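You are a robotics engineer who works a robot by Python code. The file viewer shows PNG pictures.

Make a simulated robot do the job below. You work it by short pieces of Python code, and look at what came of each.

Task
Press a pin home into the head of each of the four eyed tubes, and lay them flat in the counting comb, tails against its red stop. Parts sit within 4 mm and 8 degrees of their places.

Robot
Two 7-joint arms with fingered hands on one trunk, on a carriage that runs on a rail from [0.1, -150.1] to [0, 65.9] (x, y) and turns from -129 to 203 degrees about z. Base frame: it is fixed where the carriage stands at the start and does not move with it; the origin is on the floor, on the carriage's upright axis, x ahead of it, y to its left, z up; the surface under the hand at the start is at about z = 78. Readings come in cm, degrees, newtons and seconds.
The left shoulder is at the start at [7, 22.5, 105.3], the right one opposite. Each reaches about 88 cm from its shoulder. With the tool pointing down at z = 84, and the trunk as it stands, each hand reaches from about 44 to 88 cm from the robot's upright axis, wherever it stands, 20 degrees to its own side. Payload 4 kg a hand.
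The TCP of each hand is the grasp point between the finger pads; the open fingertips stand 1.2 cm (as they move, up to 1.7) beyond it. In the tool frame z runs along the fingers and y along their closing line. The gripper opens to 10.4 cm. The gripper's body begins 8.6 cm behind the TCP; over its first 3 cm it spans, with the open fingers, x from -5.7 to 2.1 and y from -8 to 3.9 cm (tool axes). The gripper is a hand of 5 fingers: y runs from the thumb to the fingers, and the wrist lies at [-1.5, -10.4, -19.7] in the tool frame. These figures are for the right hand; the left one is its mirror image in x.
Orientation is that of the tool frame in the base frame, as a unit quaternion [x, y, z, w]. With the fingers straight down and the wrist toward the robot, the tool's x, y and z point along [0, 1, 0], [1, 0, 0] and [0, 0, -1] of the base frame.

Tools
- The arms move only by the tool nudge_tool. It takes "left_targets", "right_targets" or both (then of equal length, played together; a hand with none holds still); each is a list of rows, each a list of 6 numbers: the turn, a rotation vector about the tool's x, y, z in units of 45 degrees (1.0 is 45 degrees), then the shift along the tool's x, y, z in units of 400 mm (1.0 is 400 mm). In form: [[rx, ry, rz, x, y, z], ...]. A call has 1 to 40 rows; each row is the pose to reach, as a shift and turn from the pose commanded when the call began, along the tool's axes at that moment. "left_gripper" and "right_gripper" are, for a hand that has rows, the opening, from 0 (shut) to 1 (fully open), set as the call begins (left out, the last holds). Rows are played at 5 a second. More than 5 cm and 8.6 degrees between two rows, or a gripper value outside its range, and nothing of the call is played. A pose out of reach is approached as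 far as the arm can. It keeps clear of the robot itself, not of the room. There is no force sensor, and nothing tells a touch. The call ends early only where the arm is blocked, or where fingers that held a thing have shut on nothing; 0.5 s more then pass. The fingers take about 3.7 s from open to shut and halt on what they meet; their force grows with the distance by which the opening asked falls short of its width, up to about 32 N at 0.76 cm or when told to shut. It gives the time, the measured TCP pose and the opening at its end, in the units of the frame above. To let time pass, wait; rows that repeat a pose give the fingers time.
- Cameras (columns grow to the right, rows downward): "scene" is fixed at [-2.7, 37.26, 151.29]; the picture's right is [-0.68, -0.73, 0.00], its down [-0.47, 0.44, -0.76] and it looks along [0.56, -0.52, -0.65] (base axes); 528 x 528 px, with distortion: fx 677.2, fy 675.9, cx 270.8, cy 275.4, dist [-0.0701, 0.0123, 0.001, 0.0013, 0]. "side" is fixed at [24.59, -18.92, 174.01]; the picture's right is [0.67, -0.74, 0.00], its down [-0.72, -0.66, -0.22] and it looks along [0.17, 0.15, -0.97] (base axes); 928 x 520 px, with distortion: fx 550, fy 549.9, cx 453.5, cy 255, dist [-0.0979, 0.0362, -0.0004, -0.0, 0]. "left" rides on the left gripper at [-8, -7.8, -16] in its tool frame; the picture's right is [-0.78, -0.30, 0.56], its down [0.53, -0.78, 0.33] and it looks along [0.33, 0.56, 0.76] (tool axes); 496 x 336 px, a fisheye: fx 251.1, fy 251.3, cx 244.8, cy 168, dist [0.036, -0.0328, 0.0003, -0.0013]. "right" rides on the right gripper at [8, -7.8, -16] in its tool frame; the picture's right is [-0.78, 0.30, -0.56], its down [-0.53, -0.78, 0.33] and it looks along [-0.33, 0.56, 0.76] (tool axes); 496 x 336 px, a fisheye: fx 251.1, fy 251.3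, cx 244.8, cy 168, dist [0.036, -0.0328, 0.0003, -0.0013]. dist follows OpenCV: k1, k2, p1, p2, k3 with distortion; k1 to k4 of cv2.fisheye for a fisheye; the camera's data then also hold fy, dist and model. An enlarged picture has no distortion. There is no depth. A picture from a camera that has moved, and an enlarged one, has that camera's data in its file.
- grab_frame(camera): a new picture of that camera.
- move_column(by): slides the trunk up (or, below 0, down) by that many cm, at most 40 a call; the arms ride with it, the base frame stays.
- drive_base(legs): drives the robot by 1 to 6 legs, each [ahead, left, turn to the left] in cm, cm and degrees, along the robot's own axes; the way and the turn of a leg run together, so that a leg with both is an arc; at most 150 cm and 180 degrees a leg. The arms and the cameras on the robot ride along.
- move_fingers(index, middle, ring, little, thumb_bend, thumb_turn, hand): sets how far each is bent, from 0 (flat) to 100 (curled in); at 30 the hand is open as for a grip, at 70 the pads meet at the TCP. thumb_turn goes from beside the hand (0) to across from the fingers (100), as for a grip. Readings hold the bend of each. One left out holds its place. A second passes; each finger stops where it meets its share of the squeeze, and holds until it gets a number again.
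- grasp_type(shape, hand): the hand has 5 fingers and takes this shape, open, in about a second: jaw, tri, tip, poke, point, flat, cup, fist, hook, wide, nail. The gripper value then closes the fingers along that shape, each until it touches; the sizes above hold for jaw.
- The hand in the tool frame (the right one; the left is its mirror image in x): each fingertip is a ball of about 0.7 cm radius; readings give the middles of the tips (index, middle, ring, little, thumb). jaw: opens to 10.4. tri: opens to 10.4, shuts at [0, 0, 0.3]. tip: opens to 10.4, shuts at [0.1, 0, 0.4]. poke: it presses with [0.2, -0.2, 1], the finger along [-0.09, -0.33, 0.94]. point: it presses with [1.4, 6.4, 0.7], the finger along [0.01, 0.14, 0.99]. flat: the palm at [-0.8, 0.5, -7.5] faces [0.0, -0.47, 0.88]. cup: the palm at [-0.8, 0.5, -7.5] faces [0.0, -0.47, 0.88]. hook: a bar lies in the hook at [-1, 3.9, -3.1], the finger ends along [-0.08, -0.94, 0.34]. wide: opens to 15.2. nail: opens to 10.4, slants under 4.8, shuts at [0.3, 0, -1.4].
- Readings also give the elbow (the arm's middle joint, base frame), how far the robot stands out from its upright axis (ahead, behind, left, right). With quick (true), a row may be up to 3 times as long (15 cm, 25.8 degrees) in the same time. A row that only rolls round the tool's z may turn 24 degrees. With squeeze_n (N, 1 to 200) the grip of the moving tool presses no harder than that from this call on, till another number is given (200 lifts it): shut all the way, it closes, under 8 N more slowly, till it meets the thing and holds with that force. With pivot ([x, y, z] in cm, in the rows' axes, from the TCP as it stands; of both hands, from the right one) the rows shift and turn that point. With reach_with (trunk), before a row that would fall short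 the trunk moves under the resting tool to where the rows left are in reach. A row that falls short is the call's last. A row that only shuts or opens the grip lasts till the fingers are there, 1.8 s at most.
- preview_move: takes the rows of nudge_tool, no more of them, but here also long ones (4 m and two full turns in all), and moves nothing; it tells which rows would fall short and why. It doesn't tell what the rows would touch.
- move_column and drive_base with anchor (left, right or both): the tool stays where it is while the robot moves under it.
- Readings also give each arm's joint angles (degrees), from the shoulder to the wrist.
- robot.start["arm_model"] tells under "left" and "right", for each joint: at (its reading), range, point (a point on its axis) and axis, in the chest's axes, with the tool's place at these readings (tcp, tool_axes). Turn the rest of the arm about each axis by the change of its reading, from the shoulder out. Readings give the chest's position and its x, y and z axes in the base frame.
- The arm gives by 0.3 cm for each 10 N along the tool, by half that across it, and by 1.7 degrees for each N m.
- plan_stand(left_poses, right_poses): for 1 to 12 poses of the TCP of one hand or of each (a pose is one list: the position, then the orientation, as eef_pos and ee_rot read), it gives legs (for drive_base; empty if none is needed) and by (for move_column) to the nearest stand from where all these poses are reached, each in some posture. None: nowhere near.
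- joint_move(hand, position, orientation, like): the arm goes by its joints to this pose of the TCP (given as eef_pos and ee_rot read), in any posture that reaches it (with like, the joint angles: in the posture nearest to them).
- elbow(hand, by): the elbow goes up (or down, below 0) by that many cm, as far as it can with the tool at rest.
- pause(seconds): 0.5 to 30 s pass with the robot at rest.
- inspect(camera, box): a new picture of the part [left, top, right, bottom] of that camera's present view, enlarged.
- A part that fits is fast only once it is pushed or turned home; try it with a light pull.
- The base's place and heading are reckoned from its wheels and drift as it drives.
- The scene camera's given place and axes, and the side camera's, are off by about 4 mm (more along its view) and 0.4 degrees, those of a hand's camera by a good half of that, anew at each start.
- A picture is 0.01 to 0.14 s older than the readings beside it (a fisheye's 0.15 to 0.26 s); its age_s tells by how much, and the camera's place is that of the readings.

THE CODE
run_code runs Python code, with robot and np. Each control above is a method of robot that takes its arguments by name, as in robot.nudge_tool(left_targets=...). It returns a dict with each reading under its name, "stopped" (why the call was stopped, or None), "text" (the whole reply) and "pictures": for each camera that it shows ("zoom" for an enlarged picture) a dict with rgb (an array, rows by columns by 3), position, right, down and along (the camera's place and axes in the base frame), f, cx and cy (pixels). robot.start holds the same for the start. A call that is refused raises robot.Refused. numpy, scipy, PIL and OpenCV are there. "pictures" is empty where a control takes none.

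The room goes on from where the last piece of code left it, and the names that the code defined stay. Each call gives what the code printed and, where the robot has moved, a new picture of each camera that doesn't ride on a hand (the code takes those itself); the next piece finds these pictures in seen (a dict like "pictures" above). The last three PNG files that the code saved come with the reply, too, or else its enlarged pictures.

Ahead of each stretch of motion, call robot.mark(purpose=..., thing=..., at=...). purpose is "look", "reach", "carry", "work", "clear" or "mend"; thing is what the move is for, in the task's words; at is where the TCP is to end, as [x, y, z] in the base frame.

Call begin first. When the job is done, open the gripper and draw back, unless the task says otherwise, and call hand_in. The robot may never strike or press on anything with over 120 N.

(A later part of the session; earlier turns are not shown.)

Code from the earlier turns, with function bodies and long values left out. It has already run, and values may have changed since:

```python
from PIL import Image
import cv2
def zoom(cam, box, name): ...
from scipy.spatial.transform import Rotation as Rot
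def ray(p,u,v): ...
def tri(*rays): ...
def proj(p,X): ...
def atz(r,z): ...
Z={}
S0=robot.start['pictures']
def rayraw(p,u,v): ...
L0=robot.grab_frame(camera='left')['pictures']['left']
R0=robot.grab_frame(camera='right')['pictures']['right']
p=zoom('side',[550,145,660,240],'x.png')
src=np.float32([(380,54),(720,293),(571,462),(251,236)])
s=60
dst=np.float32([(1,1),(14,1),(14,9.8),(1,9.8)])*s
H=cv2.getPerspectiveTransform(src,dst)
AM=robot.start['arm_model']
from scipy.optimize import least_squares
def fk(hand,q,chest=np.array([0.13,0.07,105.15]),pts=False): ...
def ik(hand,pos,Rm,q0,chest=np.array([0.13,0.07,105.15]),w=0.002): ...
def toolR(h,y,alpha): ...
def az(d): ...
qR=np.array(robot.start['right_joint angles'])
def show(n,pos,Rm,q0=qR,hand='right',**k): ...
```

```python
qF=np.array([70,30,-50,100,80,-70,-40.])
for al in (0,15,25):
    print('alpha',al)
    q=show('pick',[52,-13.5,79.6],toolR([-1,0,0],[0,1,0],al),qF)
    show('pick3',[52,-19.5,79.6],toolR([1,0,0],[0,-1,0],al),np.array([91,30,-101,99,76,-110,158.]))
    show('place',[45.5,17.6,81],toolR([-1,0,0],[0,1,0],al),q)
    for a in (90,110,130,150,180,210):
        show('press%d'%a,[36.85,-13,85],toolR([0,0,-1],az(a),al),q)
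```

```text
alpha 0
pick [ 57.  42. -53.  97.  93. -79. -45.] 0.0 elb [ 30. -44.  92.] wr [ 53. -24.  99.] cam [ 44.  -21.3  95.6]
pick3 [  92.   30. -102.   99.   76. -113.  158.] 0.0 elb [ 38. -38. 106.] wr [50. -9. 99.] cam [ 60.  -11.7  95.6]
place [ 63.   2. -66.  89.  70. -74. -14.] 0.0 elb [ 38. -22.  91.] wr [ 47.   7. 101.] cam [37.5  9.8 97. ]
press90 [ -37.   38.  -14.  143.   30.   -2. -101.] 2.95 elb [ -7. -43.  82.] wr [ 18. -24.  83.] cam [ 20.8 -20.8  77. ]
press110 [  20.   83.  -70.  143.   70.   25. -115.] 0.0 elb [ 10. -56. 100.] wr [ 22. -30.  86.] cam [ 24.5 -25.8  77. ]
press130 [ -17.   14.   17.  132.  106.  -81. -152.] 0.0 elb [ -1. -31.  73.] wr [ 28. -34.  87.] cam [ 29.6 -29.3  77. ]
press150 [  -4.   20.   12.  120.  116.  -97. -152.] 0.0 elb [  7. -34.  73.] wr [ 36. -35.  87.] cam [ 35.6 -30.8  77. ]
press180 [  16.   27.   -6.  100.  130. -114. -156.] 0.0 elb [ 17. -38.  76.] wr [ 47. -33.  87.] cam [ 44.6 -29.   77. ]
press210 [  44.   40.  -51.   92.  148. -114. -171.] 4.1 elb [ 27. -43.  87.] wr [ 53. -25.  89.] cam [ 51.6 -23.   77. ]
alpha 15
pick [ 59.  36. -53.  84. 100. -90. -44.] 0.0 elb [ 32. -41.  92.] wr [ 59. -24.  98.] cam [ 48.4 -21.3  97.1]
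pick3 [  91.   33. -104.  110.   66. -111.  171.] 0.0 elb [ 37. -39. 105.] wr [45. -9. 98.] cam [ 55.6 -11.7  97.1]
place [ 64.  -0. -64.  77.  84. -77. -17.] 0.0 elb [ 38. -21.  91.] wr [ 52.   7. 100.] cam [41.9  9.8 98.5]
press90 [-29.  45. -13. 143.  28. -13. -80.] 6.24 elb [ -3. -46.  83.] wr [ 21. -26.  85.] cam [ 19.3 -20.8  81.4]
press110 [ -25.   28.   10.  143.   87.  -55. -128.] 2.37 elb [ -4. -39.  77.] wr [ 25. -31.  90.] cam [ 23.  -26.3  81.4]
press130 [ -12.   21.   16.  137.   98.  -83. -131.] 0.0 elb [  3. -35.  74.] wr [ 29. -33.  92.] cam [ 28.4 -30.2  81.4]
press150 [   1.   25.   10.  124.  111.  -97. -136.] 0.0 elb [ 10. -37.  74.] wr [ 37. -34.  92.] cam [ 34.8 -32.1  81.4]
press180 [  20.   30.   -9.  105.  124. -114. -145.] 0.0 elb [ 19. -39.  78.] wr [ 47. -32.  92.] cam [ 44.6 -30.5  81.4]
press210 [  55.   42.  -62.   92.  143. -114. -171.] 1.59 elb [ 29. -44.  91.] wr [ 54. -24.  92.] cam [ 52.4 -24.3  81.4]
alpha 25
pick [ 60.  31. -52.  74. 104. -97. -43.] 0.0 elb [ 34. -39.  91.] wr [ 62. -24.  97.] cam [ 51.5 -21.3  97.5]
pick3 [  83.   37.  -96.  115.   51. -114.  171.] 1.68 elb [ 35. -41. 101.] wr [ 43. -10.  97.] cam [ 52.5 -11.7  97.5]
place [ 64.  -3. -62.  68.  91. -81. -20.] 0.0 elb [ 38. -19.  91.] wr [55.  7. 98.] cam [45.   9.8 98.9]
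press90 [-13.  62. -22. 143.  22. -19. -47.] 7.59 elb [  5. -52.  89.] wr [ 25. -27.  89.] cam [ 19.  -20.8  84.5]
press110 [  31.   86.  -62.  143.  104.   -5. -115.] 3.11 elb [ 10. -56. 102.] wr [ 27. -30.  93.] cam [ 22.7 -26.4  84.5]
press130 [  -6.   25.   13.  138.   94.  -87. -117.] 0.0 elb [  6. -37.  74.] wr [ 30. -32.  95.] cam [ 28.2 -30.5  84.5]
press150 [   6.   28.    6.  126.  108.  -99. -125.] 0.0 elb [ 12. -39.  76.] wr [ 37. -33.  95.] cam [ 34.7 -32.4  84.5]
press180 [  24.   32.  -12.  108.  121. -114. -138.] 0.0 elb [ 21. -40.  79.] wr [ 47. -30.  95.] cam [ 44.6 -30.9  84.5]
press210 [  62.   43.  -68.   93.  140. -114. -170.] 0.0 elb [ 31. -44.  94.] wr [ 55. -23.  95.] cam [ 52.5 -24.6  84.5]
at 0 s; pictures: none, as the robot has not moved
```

```python
print(robot.start['right_ee_rot'],robot.start['right_eef_pos'])
Rd=np.array([[0,1,0],[1,0,0],[0,0,-1.]])
CMD={'right':[np.array(robot.start['right_eef_pos'],float),Rd.copy()],'left':[np.array(robot.start['left_eef_pos'],float),Rd.copy()]}
def torows(hand,poses):
    p0,R0_=CMD[hand]
    return [list(map(float,np.r_[np.degrees(Rot.from_matrix(R0_.T@R).as_rotvec())/45, R0_.T@(np.array(p)-p0)/40])) for p,R in poses]
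AL=20
Rpick=toolR([-1,0,0],[0,1,0],AL);Rpick3=toolR([1,0,0],[0,-1,0],AL)
for dz in (0,8,15):
    ch=np.array([0.13,0.07,105.15+dz]);print(dz)
    q=show('pick3',[52,-19.5,79.6],Rpick3,qR,chest=ch)
    for a in (150,135,120): q=show('press%d'%a,[36.85,-13,85],toolR([0,0,-1],az(a),AL),np.array([20,45,-20,125,-80,70,60.]),chest=ch)
    q=show('place',[44.5,17.6,81],Rpick,np.array([64,10,-62,80,-89,81,150.]),chest=ch)
    q=show('pick',[52,-13.5,79.6],Rpick,q,chest=ch)
Rpress=toolR([0,0,-1],az(140),AL)
poses=[([51,-19.5,88],Rpick3),([52,-19.5,79.6],Rpick3),([51,-19.5,86],Rpick3),([36.85,-14.5,89],Rpress),([36.85,-14.5,84.3],Rpress),([36.85,-14.5,89],Rpress),([44.5,17.6,87],Rpick),([44.5,17.6,81],Rpick),([44.5,17.6,87],Rpick),([52,-13.5,85],Rpick),([52,-13.5,79.6],Rpick)]
r=robot.preview_move(right_targets=torows('right',poses));print(r['text']);print(r.keys())
```

```text
[0.707, 0.707, 0.0, 0.0] [43.61, -30.92, 111.85]
0
pick3 [  87.   34. -100.  113. -121.  114.   -6.] 0.0 elb [ 36. -40. 103.] wr [44. -9. 98.] cam [ 54.  -11.7  97.4]
press150 [  2.  46.  -3. 125. -61.  79.  41.] 0.0 elb [ 10. -47.  81.] wr [ 37. -34.  93.] cam [ 34.7 -32.3  83. ]
press135 [-10.  42.   6. 135. -72.  69.  50.] 0.0 elb [  5. -46.  80.] wr [ 31. -33.  93.] cam [ 29.8 -31.1  83. ]
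press120 [-18.  38.   9. 143. -87.  59.  60.] 0.38 elb [  1. -44.  79.] wr [ 27. -31.  93.] cam [ 25.4 -28.6  83. ]
place [ 65.  -0. -64.  76. -92.  78. 163.] 0.0 elb [ 38. -20.  91.] wr [53.  7. 99.] cam [42.5  9.8 98.8]
pick [ 60.  33. -52.  79. -78.  94. 136.] 0.0 elb [ 33. -40.  92.] wr [ 60. -24.  98.] cam [ 50.  -21.3  97.4]
8
pick3 [  70.   33.  -94.  108. -136.  114.  -10.] 0.0 elb [ 35. -39. 103.] wr [44. -9. 98.] cam [ 54.  -11.7  97.4]
press150 [ -4.  44.  -8. 118. -66.  78.  28.] 0.0 elb [  7. -46.  88.] wr [ 37. -34.  93.] cam [ 34.7 -32.3  83. ]
press135 [-16.  41.  -0. 127. -74.  66.  34.] 0.0 elb [  2. -45.  88.] wr [ 31. -33.  93.] cam [ 29.8 -31.1  83. ]
press120 [-26.  36.   3. 135. -87.  53.  43.] 0.0 elb [ -3. -43.  88.] wr [ 26. -31.  93.] cam [ 25.4 -28.6  83. ]
place [ 58.  -1. -68.  71. -95.  73. 156.] 0.0 elb [ 36. -20.  96.] wr [53.  7. 99.] cam [42.5  9.8 98.8]
pick [ 55.  32. -56.  74. -81.  88. 129.] 0.0 elb [ 32. -39.  97.] wr [ 60. -24.  98.] cam [ 50.  -21.3  97.4]
15
pick3 [  50.   31.  -79.  101. -157.  114.  -21.] 0.0 elb [ 30. -38. 101.] wr [44. -9. 98.] cam [ 54.  -11.7  97.4]
press150 [ -5.  41. -13. 109. -68.  78.  17.] 0.0 elb [  7. -44.  94.] wr [ 37. -34.  93.] cam [ 34.7 -32.3  83. ]
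press135 [-17.  38.  -6. 117. -74.  64.  22.] 0.0 elb [  1. -43.  94.] wr [ 31. -33.  93.] cam [ 29.8 -31.1  83. ]
press120 [-27.  35.  -3. 125. -83.  50.  28.] 0.0 elb [ -4. -42.  94.] wr [ 26. -31.  93.] cam [ 25.4 -28.6  83. ]
place [ 53.  -2. -69.  63. -96.  68. 148.] 0.0 elb [ 35. -19. 100.] wr [53.  7. 99.] cam [42.5  9.8 98.8]
pick [ 51.  29. -58.  66. -83.  83. 121.] 0.0 elb [ 31. -38. 102.] wr [ 60. -24.  98.] cam [ 50.  -21.3  97.4]
right hand would fall short: row 4, 5, 6, 7, 8, 9, 10, 11 (row 4: joint 4 at its end (1 is at the shoulder); short by 10.8 cm and 155.0 degrees; another posture of the arm reaches the last pose; with reach_with the robot looks for a place from which the rows are in reach)
right fingertips at the last pose, as now bent (base frame): [[51.4, -7.7, 79.5], [52.9, -7.6, 78.8], [54.7, -7.6, 78.6], [56.7, -7.8, 79.9], [52.0, -19.4, 79.4]]
dict_keys(['stopped', 'text', 'right hand would fall short', 'right fingertips at the last pose, as now bent (base frame)', 'pictures'])
at 0 s; pictures: scene, side
```

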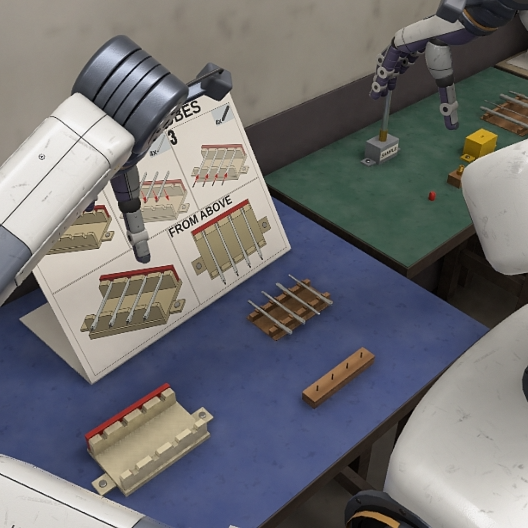

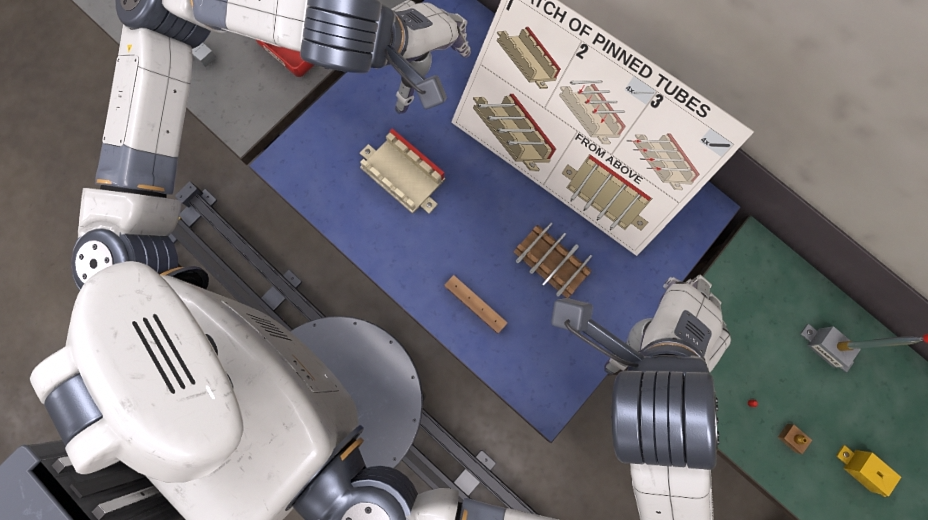

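```python
from scipy.spatial.transform import Slerp, RotationSpline
from scipy.interpolate import PchipInterpolator, CubicSpline
def torows(hand,poses):
    p0,R0_=CMD[hand];rows=[];prev=np.zeros(3)
    for p,R in poses:
        v=Rot.from_matrix(R0_.T@R).as_rotvec();n=np.linalg.norm(v)
        if n>1e-6:
            c=[v,v-v/n*2*np.pi];v=min(c,key=lambda u:np.linalg.norm(u-prev))
        prev=v
        rows.append(list(map(float,np.r_[np.degrees(v)/45, R0_.T@(np.array(p)-p0)/40])))
    return rows
def path(start,wps,step=3.0,astep=7.0,n=None,blend=0.6,ease=True):
    # polyline through waypoints, corners rounded, resampled
    P=[np.array(start[0],float)]+[np.array(w[0],float) for w in wps];Rs=[start[1]]+[w[1] for w in wps]
    d=[max(np.linalg.norm(P[i+1]-P[i])/step,np.degrees(Rot.from_matrix(Rs[i].T@Rs[i+1]).magnitude())/astep,1e-3) for i in range(len(wps))]
    t=np.r_[0,np.cumsum(d)];N=n or max(1,int(np.ceil(t[-1]+(1 if ease and t[-1]>2 else 0))))
    sl=Slerp(t,Rot.from_matrix(np.array(Rs)));P=np.array(P)
    w=np.ones(N)
    if ease and N>3: w[0]=w[-1]=0.5
    ts=np.cumsum(w)/w.sum()*t[-1];out=[]
    for s in ts:
        s=min(s,t[-1]);b=min(blend*2,s,t[-1]-s);ss=np.clip(s+np.linspace(-b,b,9),0,t[-1])
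        out.append((np.array([np.interp(ss,t,P[:,k]).mean() for k in range(3)]),sl(ss).mean().as_matrix()))
    return out
def sim(hand,poses,q0,dz=0,every=3):
    q=np.array(q0,float);ch=np.array([0.13,0.07,105.15+dz])
    for i,(p,R) in enumerate(poses):
        q,e=ik(hand,p,R,q,ch)
        if i%every==every-1 or i==len(poses)-1 or e>0.2:
            P=fk(hand,q,ch,True)[2];print(i,q.round(0),round(e,2),'tcp',p.round(0),'elb',P[3].round(0),'wr',P[5].round(0),'cam',(p+R@np.array([8 if hand=='right' else -8,-7.8,-16])).round(0))
    return q
p1=path(CMD['right'],[([50,-19.5,87],Rpick3)])
q=sim('right',p1,qR,8)
p2=path(p1[-1],[([36.85,-14.5,89],Rpress)]);q=sim('right',p2,q,8)
p3=path(p2[-1],[([44.5,17.6,87],Rpick)]);q=sim('right',p3,q,8)
allp=p1[1::2]+p2[1::2]+p3[1::2]+[([44.5,17.6,81],Rpick),([44.5,17.6,87],Rpick),([52,-13.5,85],Rpick),([52,-13.5,79.6],Rpick)]
for dz in (0,8):
    r=robot.preview_move(right_targets=torows('right',[(np.array(p)-[0,0,dz],R) for p,R in allp]));print(len(p1)//2,len(p2)//2,len(p3)//2,r['text'])
```

```text
2 [  77.   69.  -45.  133. -110.  104. -110.] 0.0 tcp [ 45. -29. 107.] elb [ 21. -54. 112.] wr [ 33. -28. 127.] cam [ 39. -20. 123.]
5 [  72.   61.  -53.  137. -125.  113.  -85.] 0.0 tcp [ 46. -26. 102.] elb [ 25. -51. 109.] wr [ 34. -23. 121.] cam [ 42. -17. 118.]
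8 [  86.   54.  -82.  134. -128.  114.  -52.] 0.0 tcp [ 47. -24.  97.] elb [ 29. -49. 112.] wr [ 36. -18. 115.] cam [ 46. -14. 114.]
11 [  91.   43.  -99.  126. -124.  114.  -22.] 0.0 tcp [ 49. -22.  91.] elb [ 33. -44. 113.] wr [ 39. -13. 109.] cam [ 49. -13. 109.]
14 [  88.   34. -103.  117. -120.  114.   -2.] 0.0 tcp [ 50. -20.  87.] elb [ 36. -40. 112.] wr [ 42.  -9. 105.] cam [ 52. -12. 105.]
2 [  86.   38.  -95.  115. -108.  111.    4.] 0.0 tcp [ 48. -19.  87.] elb [ 35. -42. 111.] wr [ 44. -11. 108.] cam [ 53. -16. 106.]
5 [ 83.  43. -87. 113. -95. 105.  10.] 0.0 tcp [ 47. -18.  88.] elb [ 33. -44. 110.] wr [ 46. -15. 110.] cam [ 54. -21. 106.]
8 [ 78.  50. -81. 113. -83.  97.  16.] 0.0 tcp [ 45. -17.  88.] elb [ 30. -47. 109.] wr [ 47. -20. 110.] cam [ 52. -26. 104.]
11 [ 73.  58. -77. 114. -73.  86.  20.] 0.0 tcp [ 43. -17.  88.] elb [ 26. -50. 108.] wr [ 46. -25. 109.] cam [ 49. -31. 100.]
14 [ 66.  66. -75. 117. -62.  72.  21.] 0.0 tcp [ 41. -16.  88.] elb [ 21. -53. 107.] wr [ 44. -30. 106.] cam [ 45. -34.  96.]
17 [ 57.  75. -74. 121. -49.  56.  17.] 0.0 tcp [ 39. -15.  89.] elb [ 16. -55. 108.] wr [ 40. -33. 102.] cam [ 39. -35.  92.]
20 [ 46.  82. -75. 126. -29.  41.   4.] 0.0 tcp [ 37. -15.  89.] elb [ 12. -56. 109.] wr [ 34. -35.  98.] cam [ 33. -34.  88.]
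21 [ 44.  82. -75. 127. -24.  39.  -0.] 0.0 tcp [ 37. -14.  89.] elb [ 12. -56. 109.] wr [ 33. -35.  97.] cam [ 31. -33.  87.]
2 [ 60.  73. -85. 131. -50.  28.  46.] 0.0 tcp [38. -9. 89.] elb [ 18. -54. 107.] wr [ 35. -28. 100.] cam [ 31. -27.  90.]
5 [ 79.  56. -99. 129. -79.  25. 104.] 0.0 tcp [40. -3. 88.] elb [ 28. -49. 109.] wr [ 38. -20. 103.] cam [ 31. -19.  95.]
8 [  86.   38. -101.  118.  -84.   30.  136.] 0.0 tcp [41.  4. 88.] elb [ 35. -42. 111.] wr [ 42. -11. 105.] cam [ 33. -10.  99.]
11 [  88.   22. -100.  102.  -73.   39.  149.] 0.0 tcp [43. 10. 87.] elb [ 39. -33. 111.] wr [ 46.  -2. 106.] cam [ 37.  -1. 102.]
14 [ 85.   6. -98.  79. -61.  51. 154.] 0.0 tcp [44. 17. 87.] elb [ 41. -24. 110.] wr [ 52.   6. 105.] cam [ 42.   8. 105.]
15 [ 85.   3. -97.  75. -59.  53. 155.] 0.0 tcp [44. 18. 87.] elb [ 41. -22. 110.] wr [ 53.   7. 105.] cam [ 42.  10. 105.]
7 11 8 every row is in reach
right fingertips at the last pose, as now bent (base frame): [[51.4, -7.7, 79.5], [52.9, -7.6, 78.8], [54.7, -7.6, 78.6], [56.7, -7.8, 79.9], [52.0, -19.4, 79.4]]
7 11 8 every row is in reach
right fingertips at the last pose, as now bent (base frame): [[51.4, -7.7, 71.5], [52.9, -7.6, 70.8], [54.7, -7.6, 70.6], [56.7, -7.8, 71.9], [52.0, -19.4, 71.4]]
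at 0 s; pictures: scene, side
```

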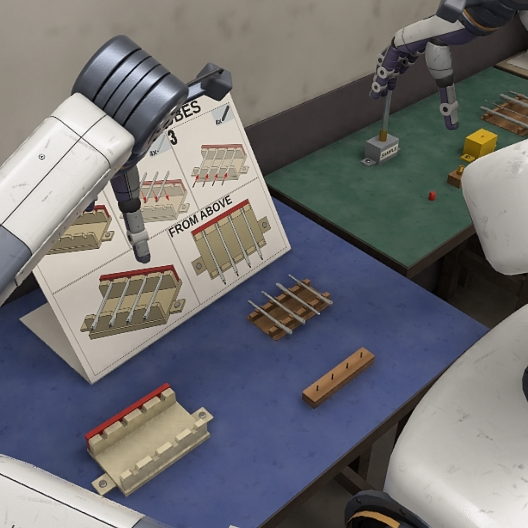

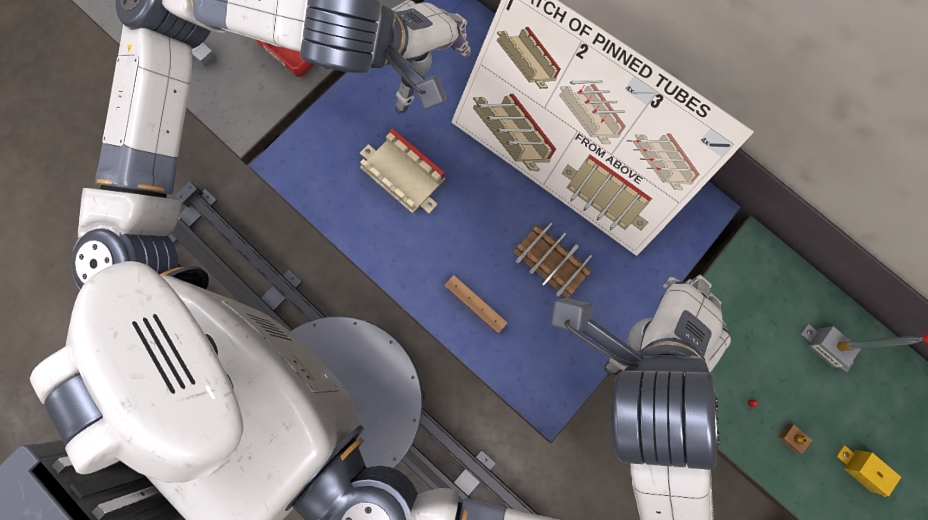

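```python
qL=np.array(robot.start['left_joint angles'])
CL=np.array([[-0.78,-0.30,0.56],[0.53,-0.78,0.33],[0.33,0.56,0.76]])
def segd(a,b,c,d):
    A=a+np.linspace(0,1,40)[:,None]*(b-a);B=c+np.linspace(0,1,60)[:,None]*(d-c)
    return np.min(np.linalg.norm(A[:,None]-B[None],axis=2))
sc=np.array([-2.7,37.26,151.29])
for pos in ([52,35,97],[50,34,92]):
  for yaw in (-20,-40):
    for tilt in (-25,-45):
        R=Rot.from_euler('x',tilt,degrees=True).as_matrix()@Rot.from_euler('z',yaw,degrees=True).as_matrix()@Rd
        q=qL
        for p_,R_ in path(CMD['left'],[(pos,R)],n=6): q,e=ik('left',p_,R_,q)
        P=fk('left',q,pts=True)[2];cam=pos+R@np.array([-8,-7.8,-16]);out=[]
        for X in ([45,18,81],[37,-13,80],[52,-18,80]):
            v=CL@R.T@(X-cam);th=np.arctan2(np.hypot(*v[:2]),v[2]);out.append((np.array([245,168])+251*th*v[:2]/np.hypot(*v[:2])).round(0))
        print(pos,yaw,tilt,q.round(0),round(e,2),P[3].round(0),P[5].round(0),cam.round(0),out,round(min(segd(P[1],P[3],sc,np.array([45,20,81])),segd(P[3],P[5],sc,np.array([45,20,81]))),1))
```

```text
[52, 35, 97] -20 -25 [  36.   69.   -7.  103.  -82.   75. -171.] 0.01 [16. 54. 96.] [ 43.  48. 113.] [ 42.  37. 114.] [array([400., 224.]), array([498., 147.]), array([450., 102.])] 17.3
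[52, 35, 97] -20 -45 [  26.   50.   14.   98.  -82.   84. -171.] 0.01 [18. 49. 87.] [ 43.  52. 107.] [ 42.  43. 112.] [array([365., 266.]), array([458., 213.]), array([418., 169.])] 18.0
[52, 35, 97] -40 -25 [  38.   53.    5.  107.  -90.   93. -171.] 7.6 [21. 50. 90.] [ 42.  45. 115.] [ 41.  41. 112.] [array([391., 199.]), array([454., 105.]), array([397.,  83.])] 17.1
[52, 35, 97] -40 -45 [  35.   33.   26.  102.  -90.  104. -171.] 7.31 [25. 42. 83.] [ 41.  51. 109.] [ 41.  46. 109.] [array([372., 251.]), array([440., 179.]), array([389., 156.])] 17.1
[50, 34, 92] -20 -25 [  19.   61.    7.  109.  -90.   78. -171.] 0.18 [14. 52. 91.] [ 41.  47. 108.] [ 40.  36. 109.] [array([394., 201.]), array([499., 126.]), array([446.,  82.])] 18.1
[50, 34, 92] -20 -45 [  19.   40.   23.  104.  -90.   90. -171.] 0.94 [17. 45. 82.] [ 40.  51. 103.] [ 40.  42. 107.] [array([365., 241.]), array([461., 193.]), array([418., 150.])] 18.5
[50, 34, 92] -40 -25 [  25.   58.    5.  114.  -90.   82. -171.] 8.07 [17. 51. 90.] [ 40.  43. 110.] [ 39.  40. 107.] [array([378., 178.]), array([448.,  86.]), array([388.,  66.])] 17.9
[50, 34, 92] -40 -45 [  26.   32.   27.  108.  -90.  101. -171.] 8.59 [21. 42. 81.] [ 40.  49. 106.] [ 39.  45. 104.] [array([364., 226.]), array([437., 160.]), array([383., 138.])] 18.2
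at 0 s; pictures: none, as the robot has not moved
```

```python
p=zoom('side',[90,0,350,170],'a.png')
p=zoom('left',[90,220,250,336],'b.png')
print(atz(rayraw(S0['side'],205,55),78))
# calibration views from the start pose
Z['R0_rack']=zoom('right',[62,133,156,217],'x.png')
Z['R0_pins']=zoom('right',[8,185,92,265],'c.png')
Z['L0_comb']=zoom('left',[288,230,392,330],'x.png')
import os; os.remove('x.png')
```

```text
[37.817 60.881 78.   ]
at 0 s; pictures: a.png, b.png, c.png
```

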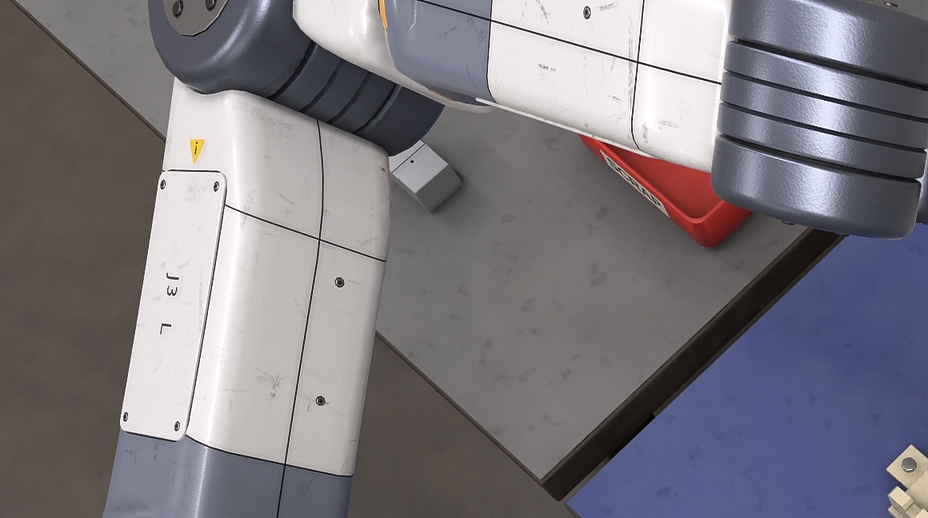

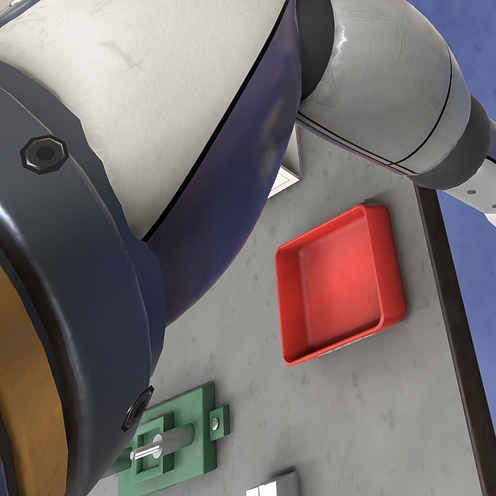

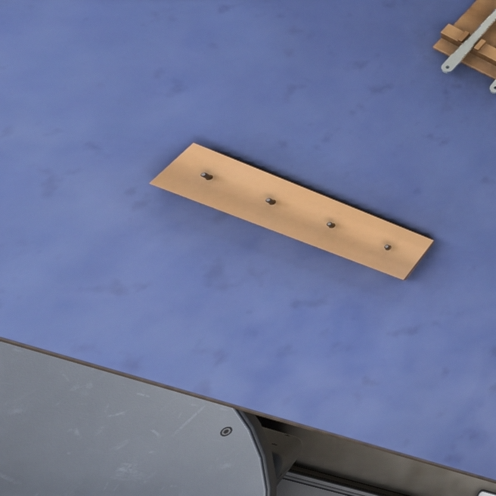

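```python
robot.mark(purpose='reach',thing='reversed eyed tube',at=[52,-19.5,79.7])
r=robot.grasp_type(shape='tri',hand='right');print(r['text']);LAST=r
p=zoom('right',[150,90,400,336],'a.png')
Image.fromarray(Z['R0_rack']['rgb']).resize((992,992),Image.BICUBIC).save('b.png')
Image.fromarray(Z['L0_comb']['rgb']).resize((992,992),Image.BICUBIC).save('c.png')
```

```text
t: 0.9
left_eef_pos: [52.24, 9.63, 107.81]
left_ee_rot: [0.707, 0.708, 0.0, 0.0]
left_width: 10.38
left_shape: jaw
left_bend: [30.0, 30.0, 30.0, 30.0, 30.0, 97.0]
left_fingertips: [[-0.61, 5.8, 0.26], [1.11, 5.93, 0.44], [2.79, 5.96, 0.01], [4.26, 5.71, -1.88], [0.0, -5.94, 0.16]]
left_joint angles: [107.1, 33.4, -70.5, 106.2, -103.9, 102.1, -111.5]
left_elbow: [35.02, 39.32, 114.55]
right_eef_pos: [43.6, -30.92, 111.85]
right_ee_rot: [0.707, 0.707, 0.0, 0.0]
right_width: 10.2
right_shape: tri
right_bend: [31.0, 30.0, 92.0, 92.0, 30.0, 97.0]
right_fingertips: [[0.93, 5.76, 0.27], [-0.92, 5.87, 0.47], [-2.57, -0.82, -5.02], [-3.72, -0.88, -5.59], [0.08, -5.85, 0.19]]
right_joint angles: [93.2, 61.9, -38.5, 115.9, -95.3, 115.2, -134.1]
right_elbow: [24.16, -52.01, 107.8]
trunk travel left (down, up): [-54.8, 39.2]
robot x, y, heading: [0.51, -0.32, -0.0]
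stands out: [59.8, 22.8, 87.9, 172.1]
chest position: [0.13, 0.07, 105.15]
chest axes: [[1.0, 0.0, 0.0], [0.0, 1.0, 0.0], [0.0, 0.0, 1.0]]
at 1 s; pictures: scene, side, a.png, b.png, c.png
```

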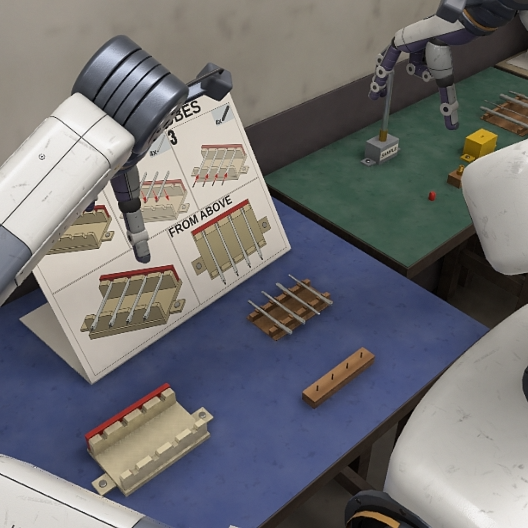

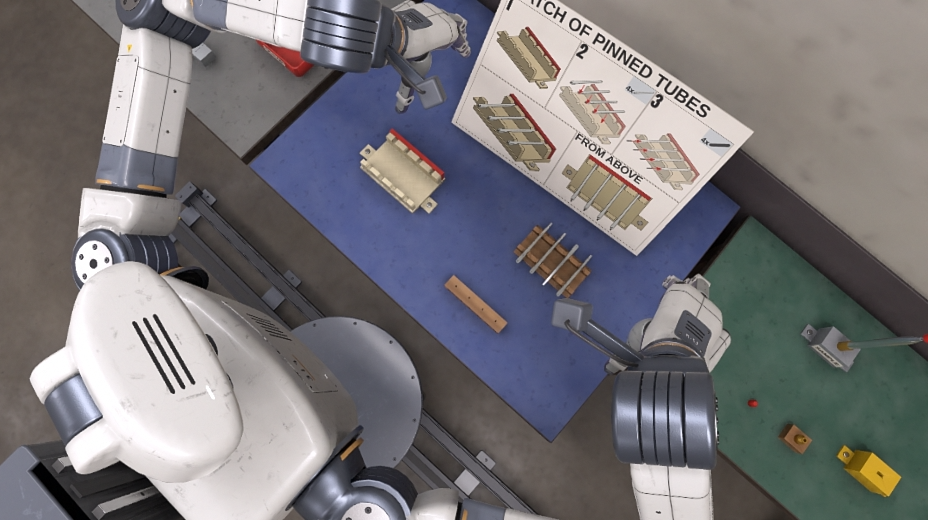

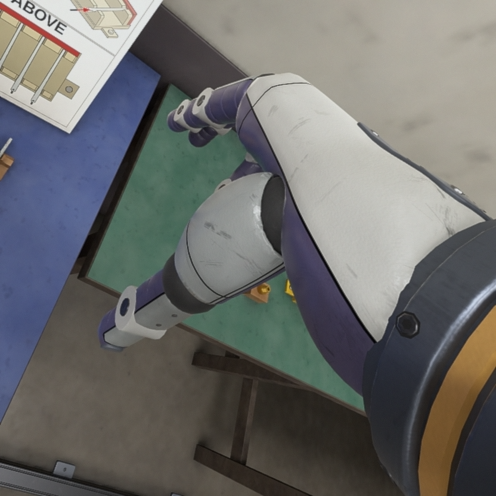

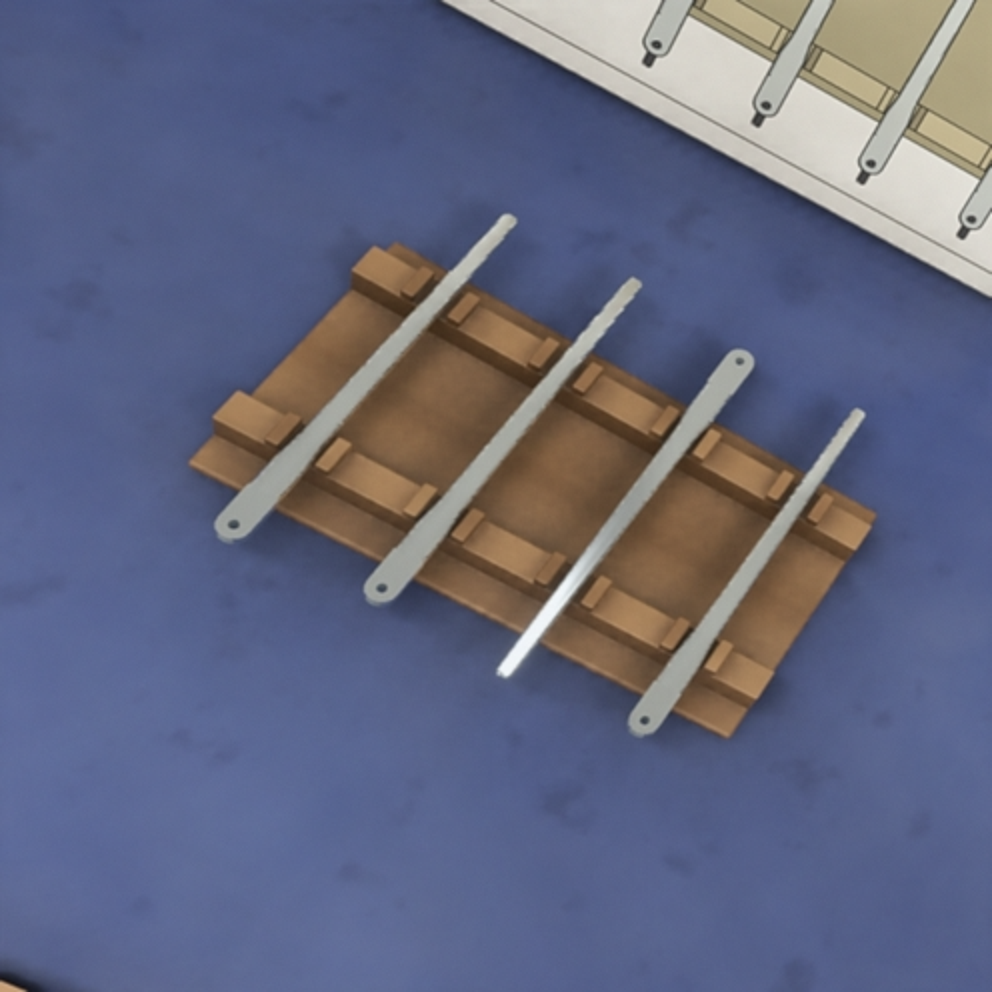

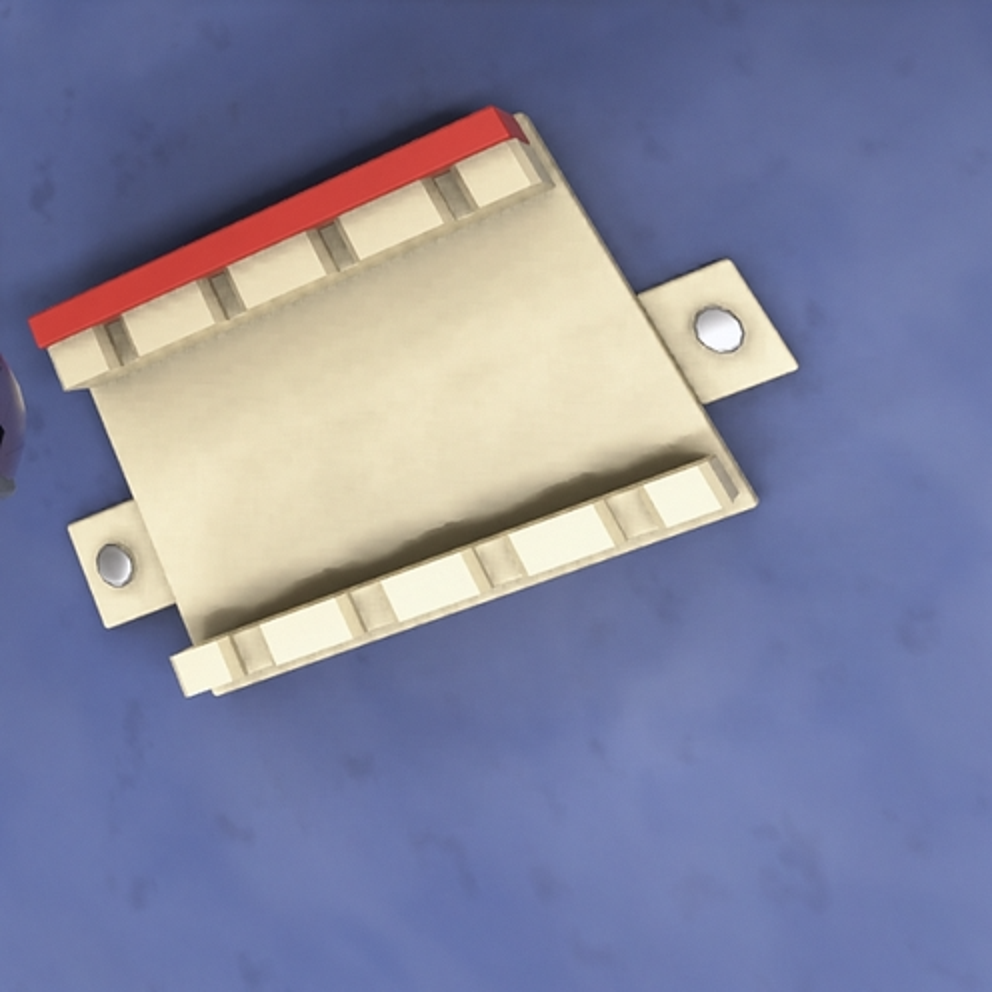

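```python
def meas(r,hand='right'): return np.array(r[hand+'_eef_pos'],float),Rot.from_quat(r[hand+'_ee_rot']).as_matrix()
def report(r,hand='right'):
    p,R=meas(r,hand)
    print(hand,'t',r['t'],'stopped',r['stopped'],'pos',p,'err',p-CMD[hand][0],'rot err',np.degrees(Rot.from_matrix(R@CMD[hand][1].T).as_rotvec()),'w',r[hand+'_width'])
    print('  q',r[hand+'_joint angles'],'elbow',r[hand+'_elbow'],'chest',r['chest position'],'tips',[r[hand+'_fingertips'][i] for i in (0,1,4)],r[hand+'_bend'])
def go(poses,grip=None,left=None,**kw):
    global LAST
    a=dict(right_targets=torows('right',poses),**kw)
    if grip is not None: a['right_gripper']=grip
    if left is not None: a['left_targets']=torows('left',left)
    r=robot.nudge_tool(**a);LAST=r
    CMD['right']=[np.array(poses[-1][0],float),poses[-1][1]]
    if left is not None: CMD['left']=[np.array(left[-1][0],float),left[-1][1]];report(r,'left')
    report(r)
    if r['stopped']: print(r['text'])
    return r
RL=Rot.from_euler('x',-42,degrees=True).as_matrix()@Rot.from_euler('z',-10,degrees=True).as_matrix()@Rd
pr=path(CMD['right'],[([51.8,-19.5,84.5],Rpick3)],n=18)
pl=path(CMD['left'],[([53,35,100],RL)],n=18)
t=robot.preview_move(right_targets=torows('right',pr),left_targets=torows('left',pl))['text'];print(t)
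if 'every row is in reach' in t:
    robot.mark(purpose='reach',thing='reversed eyed tube',at=[51.8,-19.5,84.5])
    r=go(pr,grip=0.135,left=pl)
    Image.fromarray(robot.grab_frame(camera='right')['pictures']['right']['rgb']).resize((992,672)).save('a.png')
    Image.fromarray(robot.grab_frame(camera='left')['pictures']['left']['rgb']).resize((992,672)).save('b.png')
```

```text
every row is in reach
left fingertips at the last pose, as now bent (base frame): [[58.6, 33.6, 100.9], [59.0, 34.8, 99.7], [59.4, 36.3, 98.9], [59.3, 38.7, 99.2], [47.2, 35.6, 99.2]]
right fingertips at the last pose, as now bent (base frame): [[52.8, -25.3, 84.5], [51.1, -25.4, 83.8], [47.8, -18.7, 88.3], [46.4, -18.7, 88.5], [51.9, -13.6, 84.3]]
left t 5.0 stopped None pos [ 52.87  35.   100.  ] err [-0.13  0.    0.  ] rot err [ 0.173  0.051 -0.094] w 10.38
  q [71.8, 83.9, -57.7, 98.4, -56.7, 55.3, -167.9] elbow [12.57, 56.01, 104.6] chest [0.12, 0.07, 105.12] tips [[-0.61, 5.8, 0.26], [1.11, 5.93, 0.44], [0.0, -5.94, 0.16]] [30.0, 30.0, 30.0, 30.0, 30.0, 97.0]
right t 5.0 stopped None pos [ 51.74 -19.62  84.51] err [-0.06 -0.12  0.01] rot err [-0.206  0.077 -0.153] w 1.44
  q [108.8, 29.9, -116.8, 114.2, -104.5, 102.9, -2.5] elbow [36.1, -37.9, 114.28] chest [0.12, 0.07, 105.12] tips [[0.96, 1.39, 0.38], [-0.86, 1.42, 0.41], [-0.02, -1.53, 0.31]] [65.0, 64.0, 95.0, 96.0, 64.0, 100.0]
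at 5 s; pictures: scene, side, a.png, b.png
```

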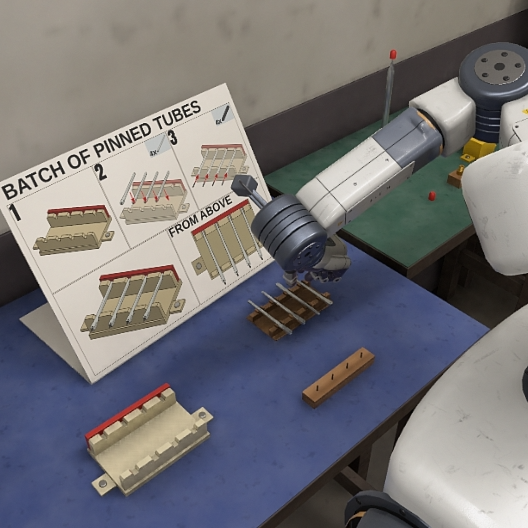

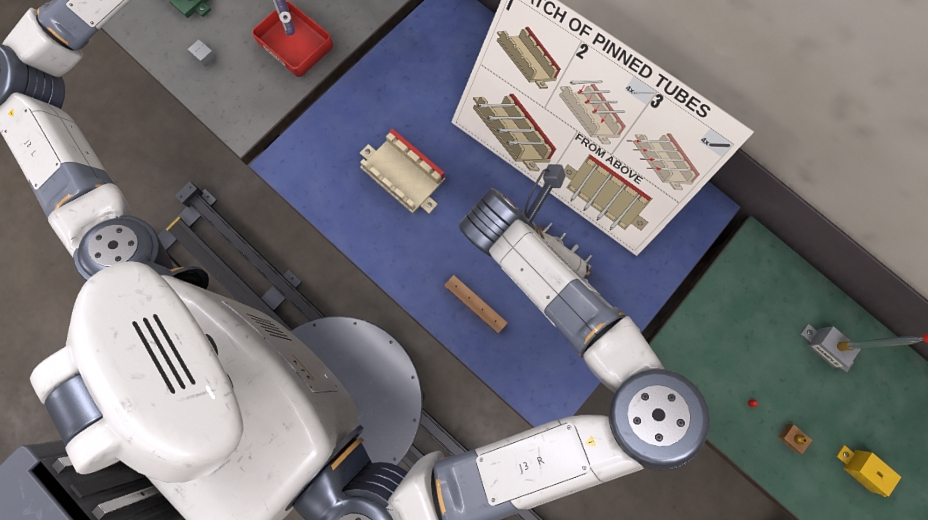

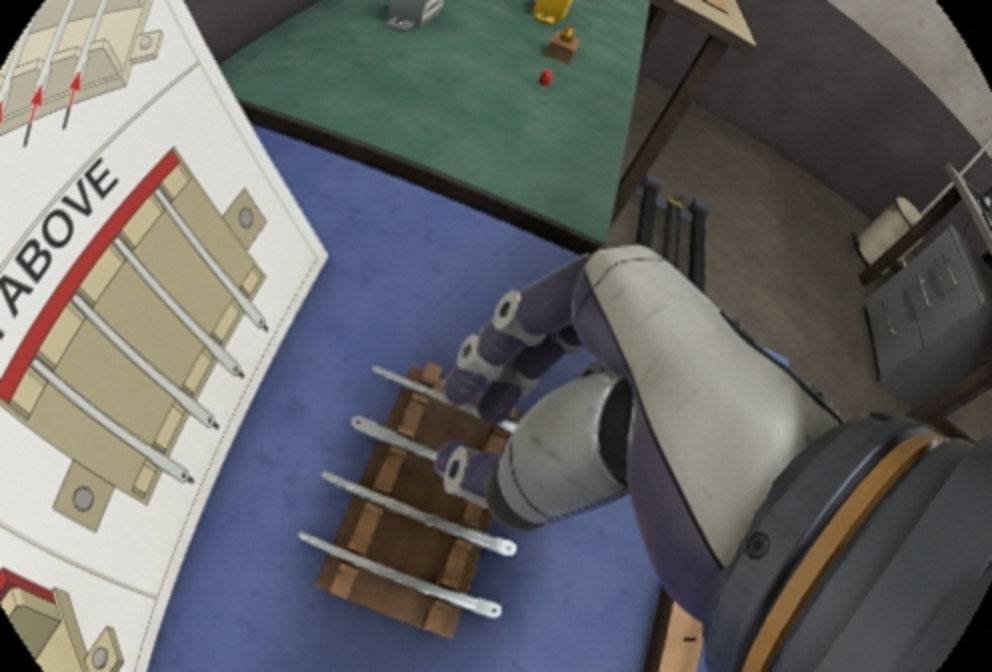

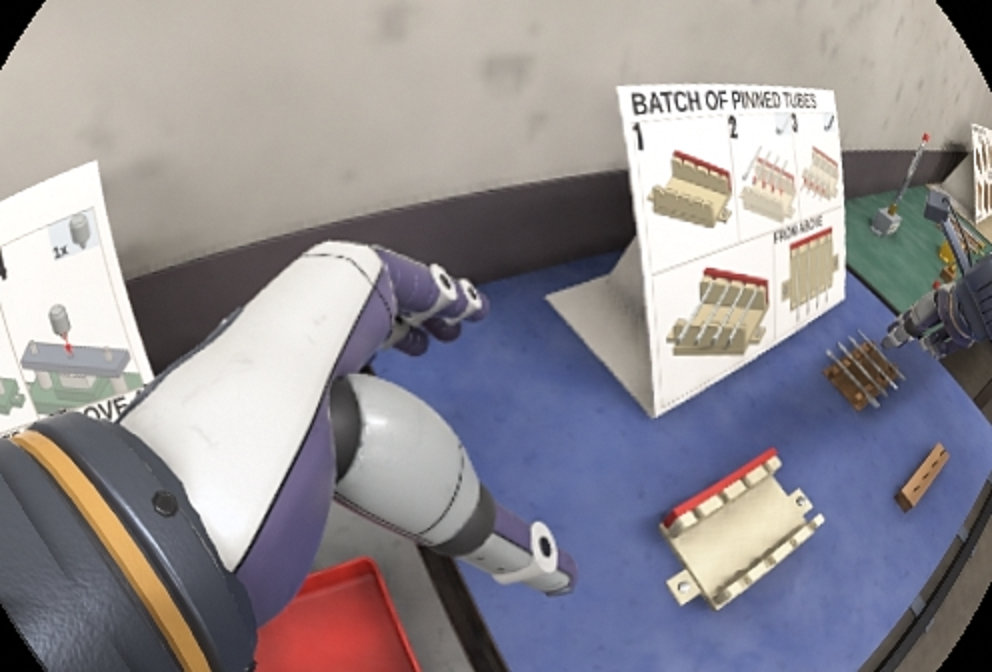

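```python
def zm(cam,box,name=None,up=2):
    p=robot.inspect(camera=cam,box=[int(round(b)) for b in box])['pictures']['zoom'];p=dict(p);p['cam']=cam
    if name:
        im=Image.fromarray(p['rgb'])
        if cam in('left','right'): im=im.resize((im.width*up,im.height*up),Image.BICUBIC)
        im.save(name)
    return p
Z['R1_rack']=zm('right',[135,175,285,325],'a.png')
Z['L1_comb']=zm('left',[325,220,420,310],'b.png')
Z['L1_rack']=zm('left',[400,140,490,260],'c.png')
```

```text
at 5 s; pictures: a.png, b.png, c.png
```

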